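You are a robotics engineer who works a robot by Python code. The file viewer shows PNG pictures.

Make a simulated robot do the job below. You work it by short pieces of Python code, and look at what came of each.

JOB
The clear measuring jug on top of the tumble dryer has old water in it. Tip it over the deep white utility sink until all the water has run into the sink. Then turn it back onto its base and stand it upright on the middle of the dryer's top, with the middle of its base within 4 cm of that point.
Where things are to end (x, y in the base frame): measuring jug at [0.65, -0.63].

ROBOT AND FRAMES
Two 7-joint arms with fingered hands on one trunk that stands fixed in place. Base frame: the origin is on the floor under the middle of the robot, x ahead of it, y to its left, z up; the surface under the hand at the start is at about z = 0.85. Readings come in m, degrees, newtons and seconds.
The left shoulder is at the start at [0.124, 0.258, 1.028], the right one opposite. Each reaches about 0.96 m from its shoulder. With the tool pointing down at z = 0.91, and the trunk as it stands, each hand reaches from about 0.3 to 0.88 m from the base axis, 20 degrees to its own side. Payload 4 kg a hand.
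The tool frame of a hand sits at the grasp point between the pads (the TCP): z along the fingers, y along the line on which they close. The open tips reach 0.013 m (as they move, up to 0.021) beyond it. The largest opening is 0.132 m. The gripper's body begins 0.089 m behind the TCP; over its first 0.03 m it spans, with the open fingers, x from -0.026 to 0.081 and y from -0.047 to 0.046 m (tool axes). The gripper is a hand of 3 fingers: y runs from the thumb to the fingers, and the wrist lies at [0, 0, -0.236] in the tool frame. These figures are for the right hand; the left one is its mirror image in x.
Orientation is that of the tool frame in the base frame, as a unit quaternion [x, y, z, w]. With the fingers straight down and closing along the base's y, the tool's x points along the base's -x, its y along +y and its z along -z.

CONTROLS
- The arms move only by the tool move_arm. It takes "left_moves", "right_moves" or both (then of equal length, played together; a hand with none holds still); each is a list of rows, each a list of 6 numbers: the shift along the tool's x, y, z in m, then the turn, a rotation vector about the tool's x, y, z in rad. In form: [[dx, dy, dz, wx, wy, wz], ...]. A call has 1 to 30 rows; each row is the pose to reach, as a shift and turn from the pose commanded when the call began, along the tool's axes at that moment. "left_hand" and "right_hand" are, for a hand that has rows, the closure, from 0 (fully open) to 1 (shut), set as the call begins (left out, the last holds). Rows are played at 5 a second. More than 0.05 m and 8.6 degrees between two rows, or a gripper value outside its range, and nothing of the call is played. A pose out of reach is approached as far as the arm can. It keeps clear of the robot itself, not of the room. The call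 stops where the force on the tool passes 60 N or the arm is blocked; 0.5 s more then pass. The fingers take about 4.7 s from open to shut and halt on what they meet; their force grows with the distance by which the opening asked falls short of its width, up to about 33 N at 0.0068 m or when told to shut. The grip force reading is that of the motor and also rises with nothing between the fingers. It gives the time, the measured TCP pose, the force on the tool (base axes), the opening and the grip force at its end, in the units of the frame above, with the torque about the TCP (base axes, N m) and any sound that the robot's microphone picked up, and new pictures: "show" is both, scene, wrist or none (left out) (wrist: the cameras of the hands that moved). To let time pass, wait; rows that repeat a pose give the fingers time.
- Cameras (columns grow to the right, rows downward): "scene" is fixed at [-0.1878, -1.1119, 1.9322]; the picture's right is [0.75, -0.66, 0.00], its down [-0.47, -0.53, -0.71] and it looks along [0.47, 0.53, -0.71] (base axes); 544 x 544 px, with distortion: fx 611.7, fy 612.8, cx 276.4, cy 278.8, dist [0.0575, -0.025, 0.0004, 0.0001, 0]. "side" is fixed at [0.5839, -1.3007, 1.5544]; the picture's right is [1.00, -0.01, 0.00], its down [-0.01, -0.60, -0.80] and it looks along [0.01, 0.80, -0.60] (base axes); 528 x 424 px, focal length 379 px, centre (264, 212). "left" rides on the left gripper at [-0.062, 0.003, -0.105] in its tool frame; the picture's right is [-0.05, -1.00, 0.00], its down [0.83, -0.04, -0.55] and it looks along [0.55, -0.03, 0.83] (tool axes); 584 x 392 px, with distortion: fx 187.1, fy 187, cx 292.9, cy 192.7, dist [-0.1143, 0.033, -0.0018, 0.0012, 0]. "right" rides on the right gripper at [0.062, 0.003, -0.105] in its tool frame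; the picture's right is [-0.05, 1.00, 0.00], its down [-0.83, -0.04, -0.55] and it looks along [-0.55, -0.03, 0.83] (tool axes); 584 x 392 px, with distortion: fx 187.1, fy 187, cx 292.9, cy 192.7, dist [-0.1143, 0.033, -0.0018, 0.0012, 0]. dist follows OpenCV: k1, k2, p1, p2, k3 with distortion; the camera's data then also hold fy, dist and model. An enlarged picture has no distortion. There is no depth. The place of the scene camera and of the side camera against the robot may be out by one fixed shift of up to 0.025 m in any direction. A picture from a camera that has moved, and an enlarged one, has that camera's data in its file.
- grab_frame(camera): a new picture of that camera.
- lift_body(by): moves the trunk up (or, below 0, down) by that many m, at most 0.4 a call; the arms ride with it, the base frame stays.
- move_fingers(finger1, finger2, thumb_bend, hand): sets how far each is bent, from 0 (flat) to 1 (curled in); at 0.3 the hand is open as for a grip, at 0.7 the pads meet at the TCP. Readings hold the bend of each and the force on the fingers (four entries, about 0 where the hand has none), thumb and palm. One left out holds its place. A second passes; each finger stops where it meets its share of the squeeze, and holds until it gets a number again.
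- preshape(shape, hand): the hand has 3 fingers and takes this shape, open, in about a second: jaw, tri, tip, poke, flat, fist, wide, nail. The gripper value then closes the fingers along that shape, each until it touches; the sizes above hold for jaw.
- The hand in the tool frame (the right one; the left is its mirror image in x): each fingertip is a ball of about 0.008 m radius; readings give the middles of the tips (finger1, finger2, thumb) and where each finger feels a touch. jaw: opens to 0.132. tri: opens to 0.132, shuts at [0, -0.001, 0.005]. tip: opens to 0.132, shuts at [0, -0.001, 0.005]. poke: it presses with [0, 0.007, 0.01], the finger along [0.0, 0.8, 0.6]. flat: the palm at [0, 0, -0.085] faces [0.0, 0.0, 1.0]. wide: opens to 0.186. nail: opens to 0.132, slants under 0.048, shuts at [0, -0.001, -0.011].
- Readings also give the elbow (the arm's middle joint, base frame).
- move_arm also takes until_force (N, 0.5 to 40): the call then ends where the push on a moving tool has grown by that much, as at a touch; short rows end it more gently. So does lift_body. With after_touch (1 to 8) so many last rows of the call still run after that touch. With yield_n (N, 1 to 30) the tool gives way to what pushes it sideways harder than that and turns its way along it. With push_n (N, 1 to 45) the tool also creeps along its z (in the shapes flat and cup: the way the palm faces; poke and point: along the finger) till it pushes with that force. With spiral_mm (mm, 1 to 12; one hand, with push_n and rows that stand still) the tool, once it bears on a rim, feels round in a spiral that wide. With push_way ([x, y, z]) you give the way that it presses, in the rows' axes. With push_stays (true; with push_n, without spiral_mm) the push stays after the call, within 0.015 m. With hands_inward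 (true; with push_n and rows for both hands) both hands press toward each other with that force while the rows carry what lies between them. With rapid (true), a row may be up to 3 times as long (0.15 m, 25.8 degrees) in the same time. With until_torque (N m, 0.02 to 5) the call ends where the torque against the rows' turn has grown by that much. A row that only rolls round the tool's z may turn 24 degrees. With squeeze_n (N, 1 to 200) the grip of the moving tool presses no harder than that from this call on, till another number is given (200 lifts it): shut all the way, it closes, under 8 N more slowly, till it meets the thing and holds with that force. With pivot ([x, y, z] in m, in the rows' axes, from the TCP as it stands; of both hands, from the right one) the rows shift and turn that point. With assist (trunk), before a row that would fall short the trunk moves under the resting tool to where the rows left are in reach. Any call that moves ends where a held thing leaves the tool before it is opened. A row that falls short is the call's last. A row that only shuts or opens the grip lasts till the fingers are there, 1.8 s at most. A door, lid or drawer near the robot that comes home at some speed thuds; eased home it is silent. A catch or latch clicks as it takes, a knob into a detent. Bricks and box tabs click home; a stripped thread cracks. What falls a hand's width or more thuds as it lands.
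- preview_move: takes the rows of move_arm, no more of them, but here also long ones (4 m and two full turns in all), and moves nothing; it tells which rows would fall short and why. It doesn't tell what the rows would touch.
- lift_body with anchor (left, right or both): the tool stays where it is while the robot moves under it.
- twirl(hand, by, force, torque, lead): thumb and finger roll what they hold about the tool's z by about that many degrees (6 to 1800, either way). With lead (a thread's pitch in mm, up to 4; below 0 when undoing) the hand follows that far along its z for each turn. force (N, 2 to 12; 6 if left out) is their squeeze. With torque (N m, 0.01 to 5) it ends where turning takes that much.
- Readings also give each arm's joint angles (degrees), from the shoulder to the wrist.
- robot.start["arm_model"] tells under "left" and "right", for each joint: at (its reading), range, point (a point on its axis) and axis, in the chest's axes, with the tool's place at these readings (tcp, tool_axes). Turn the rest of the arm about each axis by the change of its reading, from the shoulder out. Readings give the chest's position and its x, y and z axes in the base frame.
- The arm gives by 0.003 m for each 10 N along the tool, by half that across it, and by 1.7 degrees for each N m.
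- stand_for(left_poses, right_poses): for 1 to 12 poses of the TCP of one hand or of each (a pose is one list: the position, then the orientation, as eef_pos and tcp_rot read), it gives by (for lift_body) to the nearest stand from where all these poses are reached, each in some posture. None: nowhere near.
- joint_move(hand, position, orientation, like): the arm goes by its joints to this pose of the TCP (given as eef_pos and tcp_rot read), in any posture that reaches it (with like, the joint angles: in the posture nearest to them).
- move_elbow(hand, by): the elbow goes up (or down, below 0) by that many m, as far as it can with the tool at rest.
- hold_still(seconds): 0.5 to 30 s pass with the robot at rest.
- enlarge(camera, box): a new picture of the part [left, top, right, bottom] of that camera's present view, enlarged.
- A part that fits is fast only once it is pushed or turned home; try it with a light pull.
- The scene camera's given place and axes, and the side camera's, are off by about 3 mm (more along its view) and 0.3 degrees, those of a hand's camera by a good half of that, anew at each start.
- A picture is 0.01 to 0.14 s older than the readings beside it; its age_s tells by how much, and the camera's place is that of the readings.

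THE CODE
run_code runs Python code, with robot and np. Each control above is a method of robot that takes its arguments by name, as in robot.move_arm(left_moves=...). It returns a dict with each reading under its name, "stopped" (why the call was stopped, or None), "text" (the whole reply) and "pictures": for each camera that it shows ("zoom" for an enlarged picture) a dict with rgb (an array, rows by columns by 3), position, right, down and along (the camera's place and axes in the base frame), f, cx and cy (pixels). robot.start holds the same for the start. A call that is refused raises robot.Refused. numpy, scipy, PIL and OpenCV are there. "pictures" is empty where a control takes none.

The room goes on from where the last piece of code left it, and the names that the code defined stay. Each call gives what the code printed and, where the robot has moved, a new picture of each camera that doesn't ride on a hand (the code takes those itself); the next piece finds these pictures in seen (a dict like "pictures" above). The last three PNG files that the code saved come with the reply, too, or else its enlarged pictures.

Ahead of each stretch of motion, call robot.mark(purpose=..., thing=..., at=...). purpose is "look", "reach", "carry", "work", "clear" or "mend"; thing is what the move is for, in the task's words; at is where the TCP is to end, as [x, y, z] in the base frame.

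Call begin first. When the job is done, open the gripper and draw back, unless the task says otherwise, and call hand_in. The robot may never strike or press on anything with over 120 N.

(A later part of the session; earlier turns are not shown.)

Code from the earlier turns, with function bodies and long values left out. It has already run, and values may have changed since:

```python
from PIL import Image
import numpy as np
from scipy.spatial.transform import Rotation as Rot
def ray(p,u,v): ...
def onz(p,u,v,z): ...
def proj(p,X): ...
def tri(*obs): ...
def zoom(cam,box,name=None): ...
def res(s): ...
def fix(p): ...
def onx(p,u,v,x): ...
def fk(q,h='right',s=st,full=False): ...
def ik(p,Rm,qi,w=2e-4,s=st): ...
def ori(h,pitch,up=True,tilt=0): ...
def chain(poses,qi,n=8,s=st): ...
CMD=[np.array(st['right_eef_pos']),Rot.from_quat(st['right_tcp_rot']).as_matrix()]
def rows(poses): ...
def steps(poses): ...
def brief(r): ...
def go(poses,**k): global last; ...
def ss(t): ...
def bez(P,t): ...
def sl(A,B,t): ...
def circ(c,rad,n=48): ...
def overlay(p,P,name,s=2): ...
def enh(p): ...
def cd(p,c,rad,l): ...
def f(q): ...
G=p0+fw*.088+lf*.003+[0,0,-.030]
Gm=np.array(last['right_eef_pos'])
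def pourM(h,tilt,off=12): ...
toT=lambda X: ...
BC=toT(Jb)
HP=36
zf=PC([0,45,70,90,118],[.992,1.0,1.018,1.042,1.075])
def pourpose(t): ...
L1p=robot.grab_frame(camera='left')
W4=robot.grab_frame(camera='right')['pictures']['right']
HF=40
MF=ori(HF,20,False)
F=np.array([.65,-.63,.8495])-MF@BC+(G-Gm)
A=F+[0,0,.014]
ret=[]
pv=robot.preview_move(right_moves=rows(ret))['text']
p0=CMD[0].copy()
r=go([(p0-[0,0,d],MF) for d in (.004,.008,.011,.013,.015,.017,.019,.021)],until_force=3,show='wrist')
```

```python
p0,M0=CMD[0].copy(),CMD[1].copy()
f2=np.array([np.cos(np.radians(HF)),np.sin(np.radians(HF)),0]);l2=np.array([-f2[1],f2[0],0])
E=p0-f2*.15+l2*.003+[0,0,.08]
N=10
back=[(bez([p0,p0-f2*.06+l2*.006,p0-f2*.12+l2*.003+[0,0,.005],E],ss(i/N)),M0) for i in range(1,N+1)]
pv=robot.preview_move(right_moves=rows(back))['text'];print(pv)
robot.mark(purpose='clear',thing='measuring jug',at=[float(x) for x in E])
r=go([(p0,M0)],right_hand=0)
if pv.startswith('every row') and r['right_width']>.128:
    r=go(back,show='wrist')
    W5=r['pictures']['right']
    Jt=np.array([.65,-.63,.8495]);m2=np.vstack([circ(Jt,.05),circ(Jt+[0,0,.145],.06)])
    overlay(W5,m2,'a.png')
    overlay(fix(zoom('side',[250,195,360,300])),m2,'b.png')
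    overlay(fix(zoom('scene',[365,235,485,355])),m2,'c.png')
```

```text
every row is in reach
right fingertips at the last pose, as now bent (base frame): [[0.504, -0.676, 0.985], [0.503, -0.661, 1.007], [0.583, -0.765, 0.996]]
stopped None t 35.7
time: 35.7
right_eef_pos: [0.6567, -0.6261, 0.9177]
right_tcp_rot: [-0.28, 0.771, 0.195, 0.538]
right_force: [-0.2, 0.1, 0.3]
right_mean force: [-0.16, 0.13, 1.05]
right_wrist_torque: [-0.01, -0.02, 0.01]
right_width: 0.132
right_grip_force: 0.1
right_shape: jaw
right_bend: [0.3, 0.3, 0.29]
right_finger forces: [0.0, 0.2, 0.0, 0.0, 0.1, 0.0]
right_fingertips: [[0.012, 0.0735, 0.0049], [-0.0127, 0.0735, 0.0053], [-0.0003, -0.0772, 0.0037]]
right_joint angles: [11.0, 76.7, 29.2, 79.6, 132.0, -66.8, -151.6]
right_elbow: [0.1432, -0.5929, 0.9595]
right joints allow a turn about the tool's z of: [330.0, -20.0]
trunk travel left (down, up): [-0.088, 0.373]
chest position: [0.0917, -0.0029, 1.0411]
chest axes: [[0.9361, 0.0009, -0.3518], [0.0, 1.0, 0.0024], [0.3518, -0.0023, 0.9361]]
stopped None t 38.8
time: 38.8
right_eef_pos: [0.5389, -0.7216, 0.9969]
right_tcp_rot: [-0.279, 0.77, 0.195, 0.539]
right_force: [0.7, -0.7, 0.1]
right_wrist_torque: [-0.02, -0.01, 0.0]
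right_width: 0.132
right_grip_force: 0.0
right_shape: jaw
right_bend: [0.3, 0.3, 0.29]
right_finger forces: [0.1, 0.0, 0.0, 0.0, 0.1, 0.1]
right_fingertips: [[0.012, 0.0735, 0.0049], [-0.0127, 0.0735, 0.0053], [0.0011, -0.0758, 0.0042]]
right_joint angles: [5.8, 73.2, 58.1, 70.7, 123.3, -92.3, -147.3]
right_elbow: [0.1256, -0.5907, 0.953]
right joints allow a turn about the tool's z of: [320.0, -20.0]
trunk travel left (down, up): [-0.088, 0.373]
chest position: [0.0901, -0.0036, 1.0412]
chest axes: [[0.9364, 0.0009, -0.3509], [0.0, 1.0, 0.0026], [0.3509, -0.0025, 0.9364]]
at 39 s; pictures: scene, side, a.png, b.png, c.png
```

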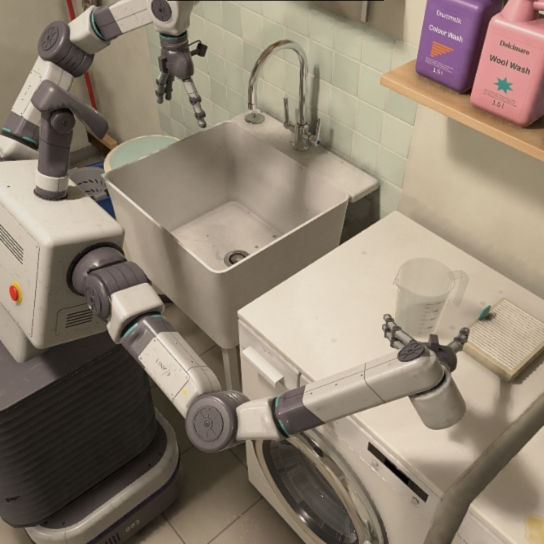

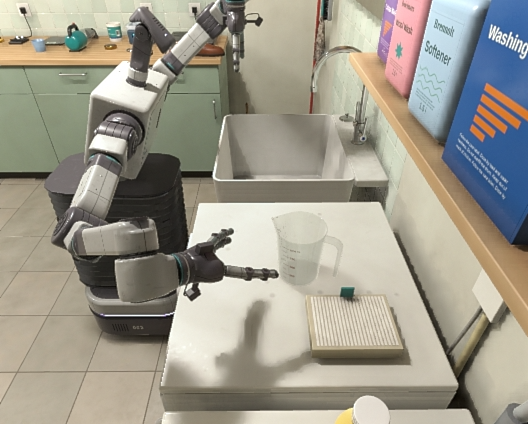

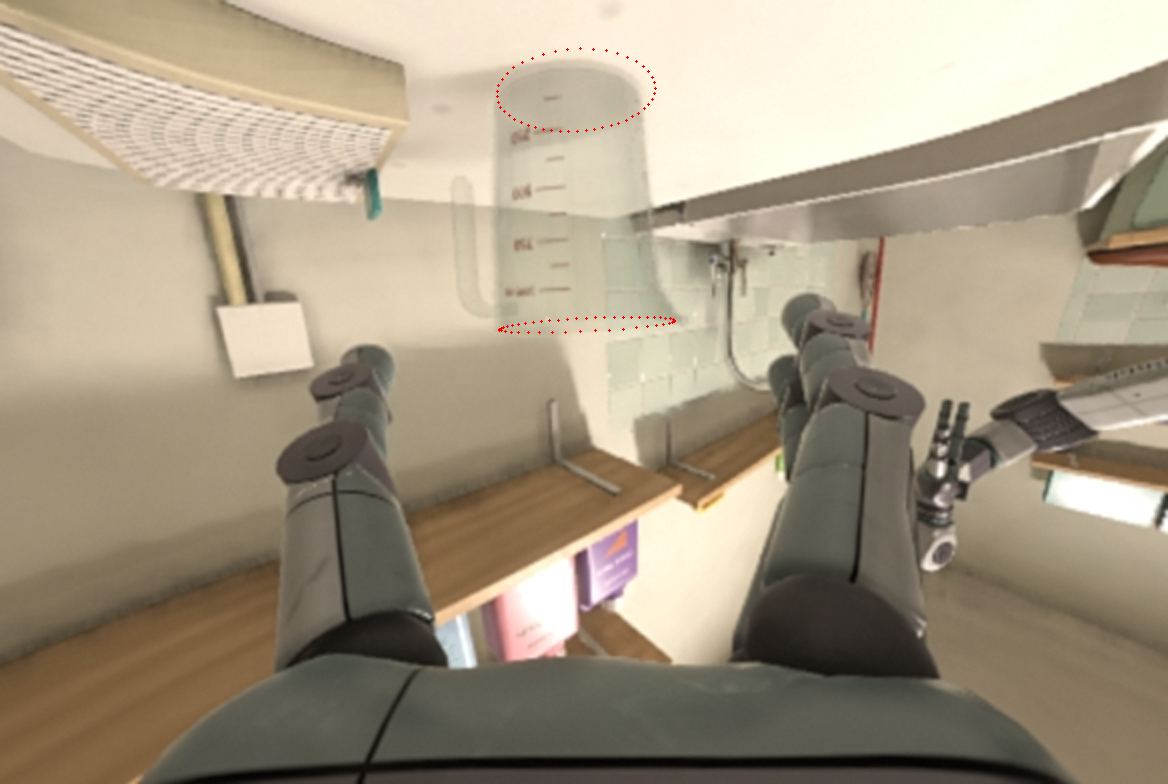

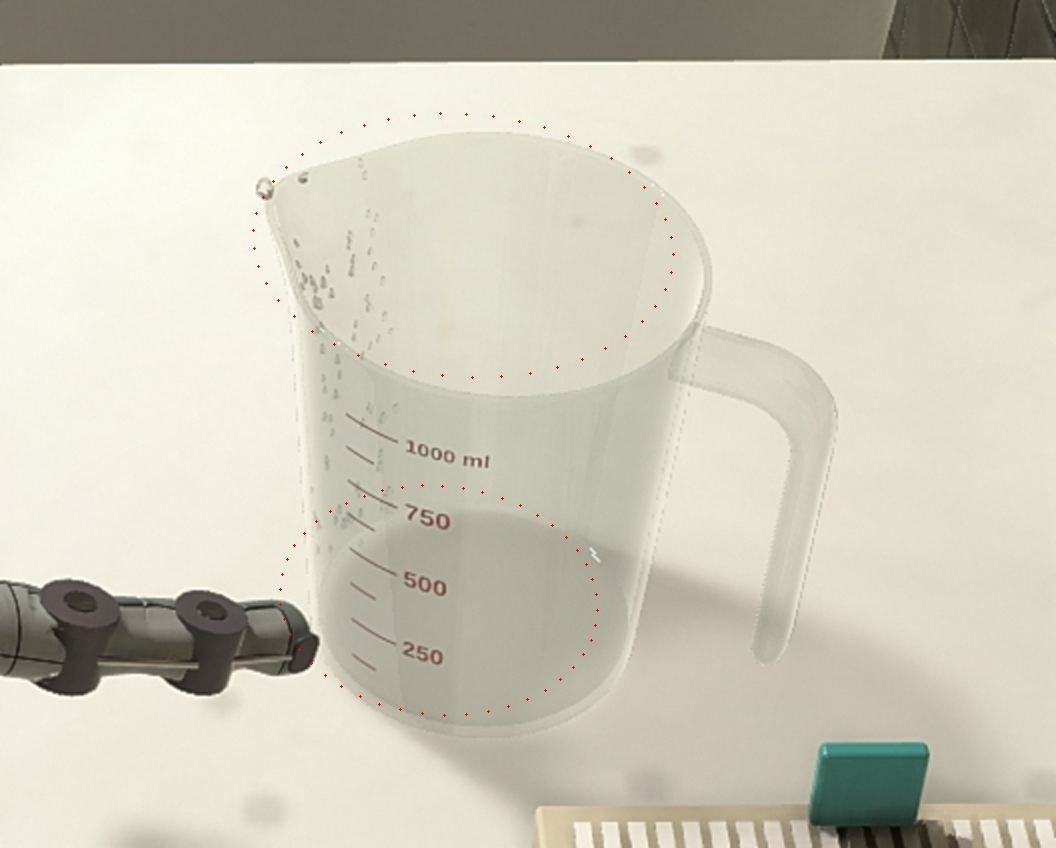

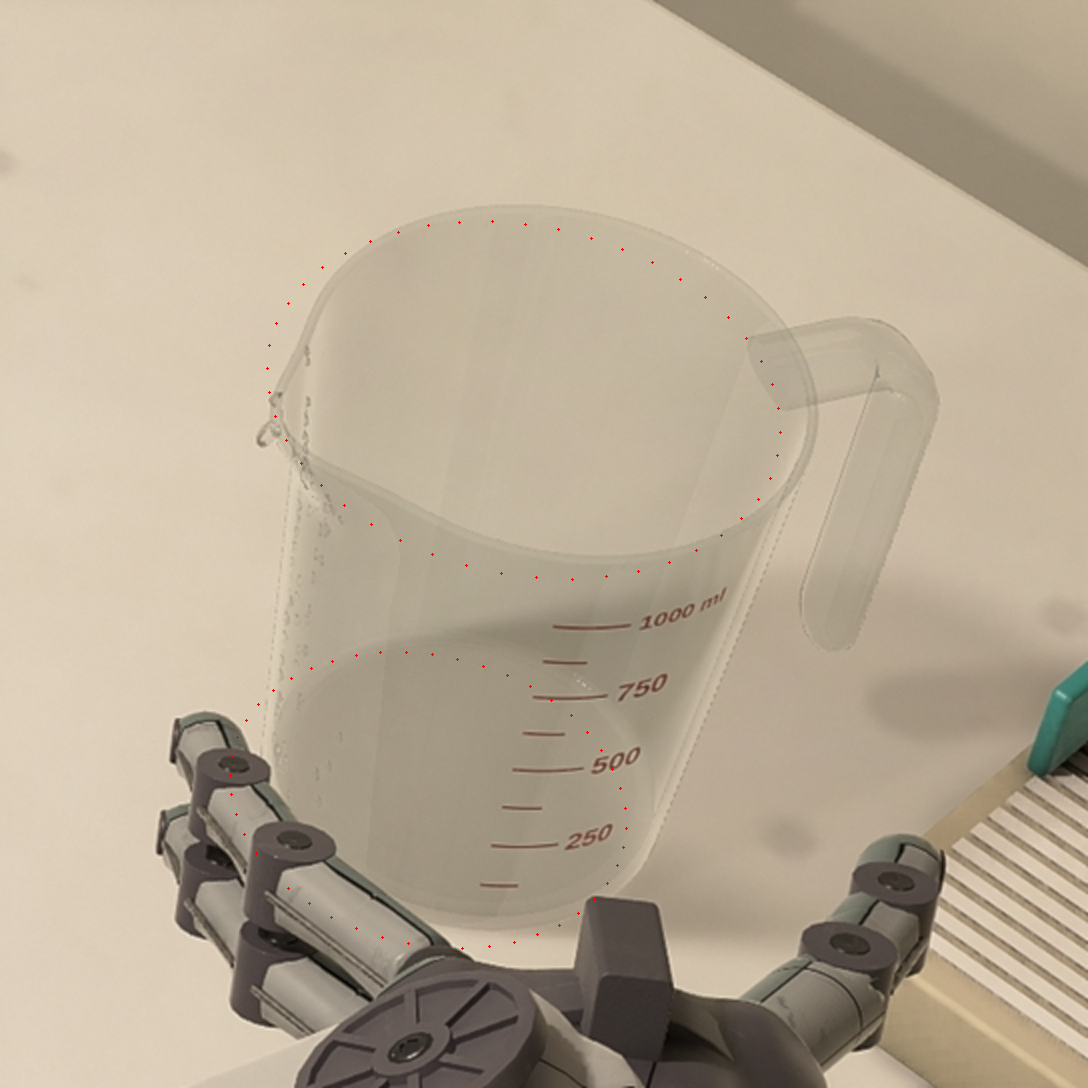

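Request:
hand_in()

```text
Handed in.
```

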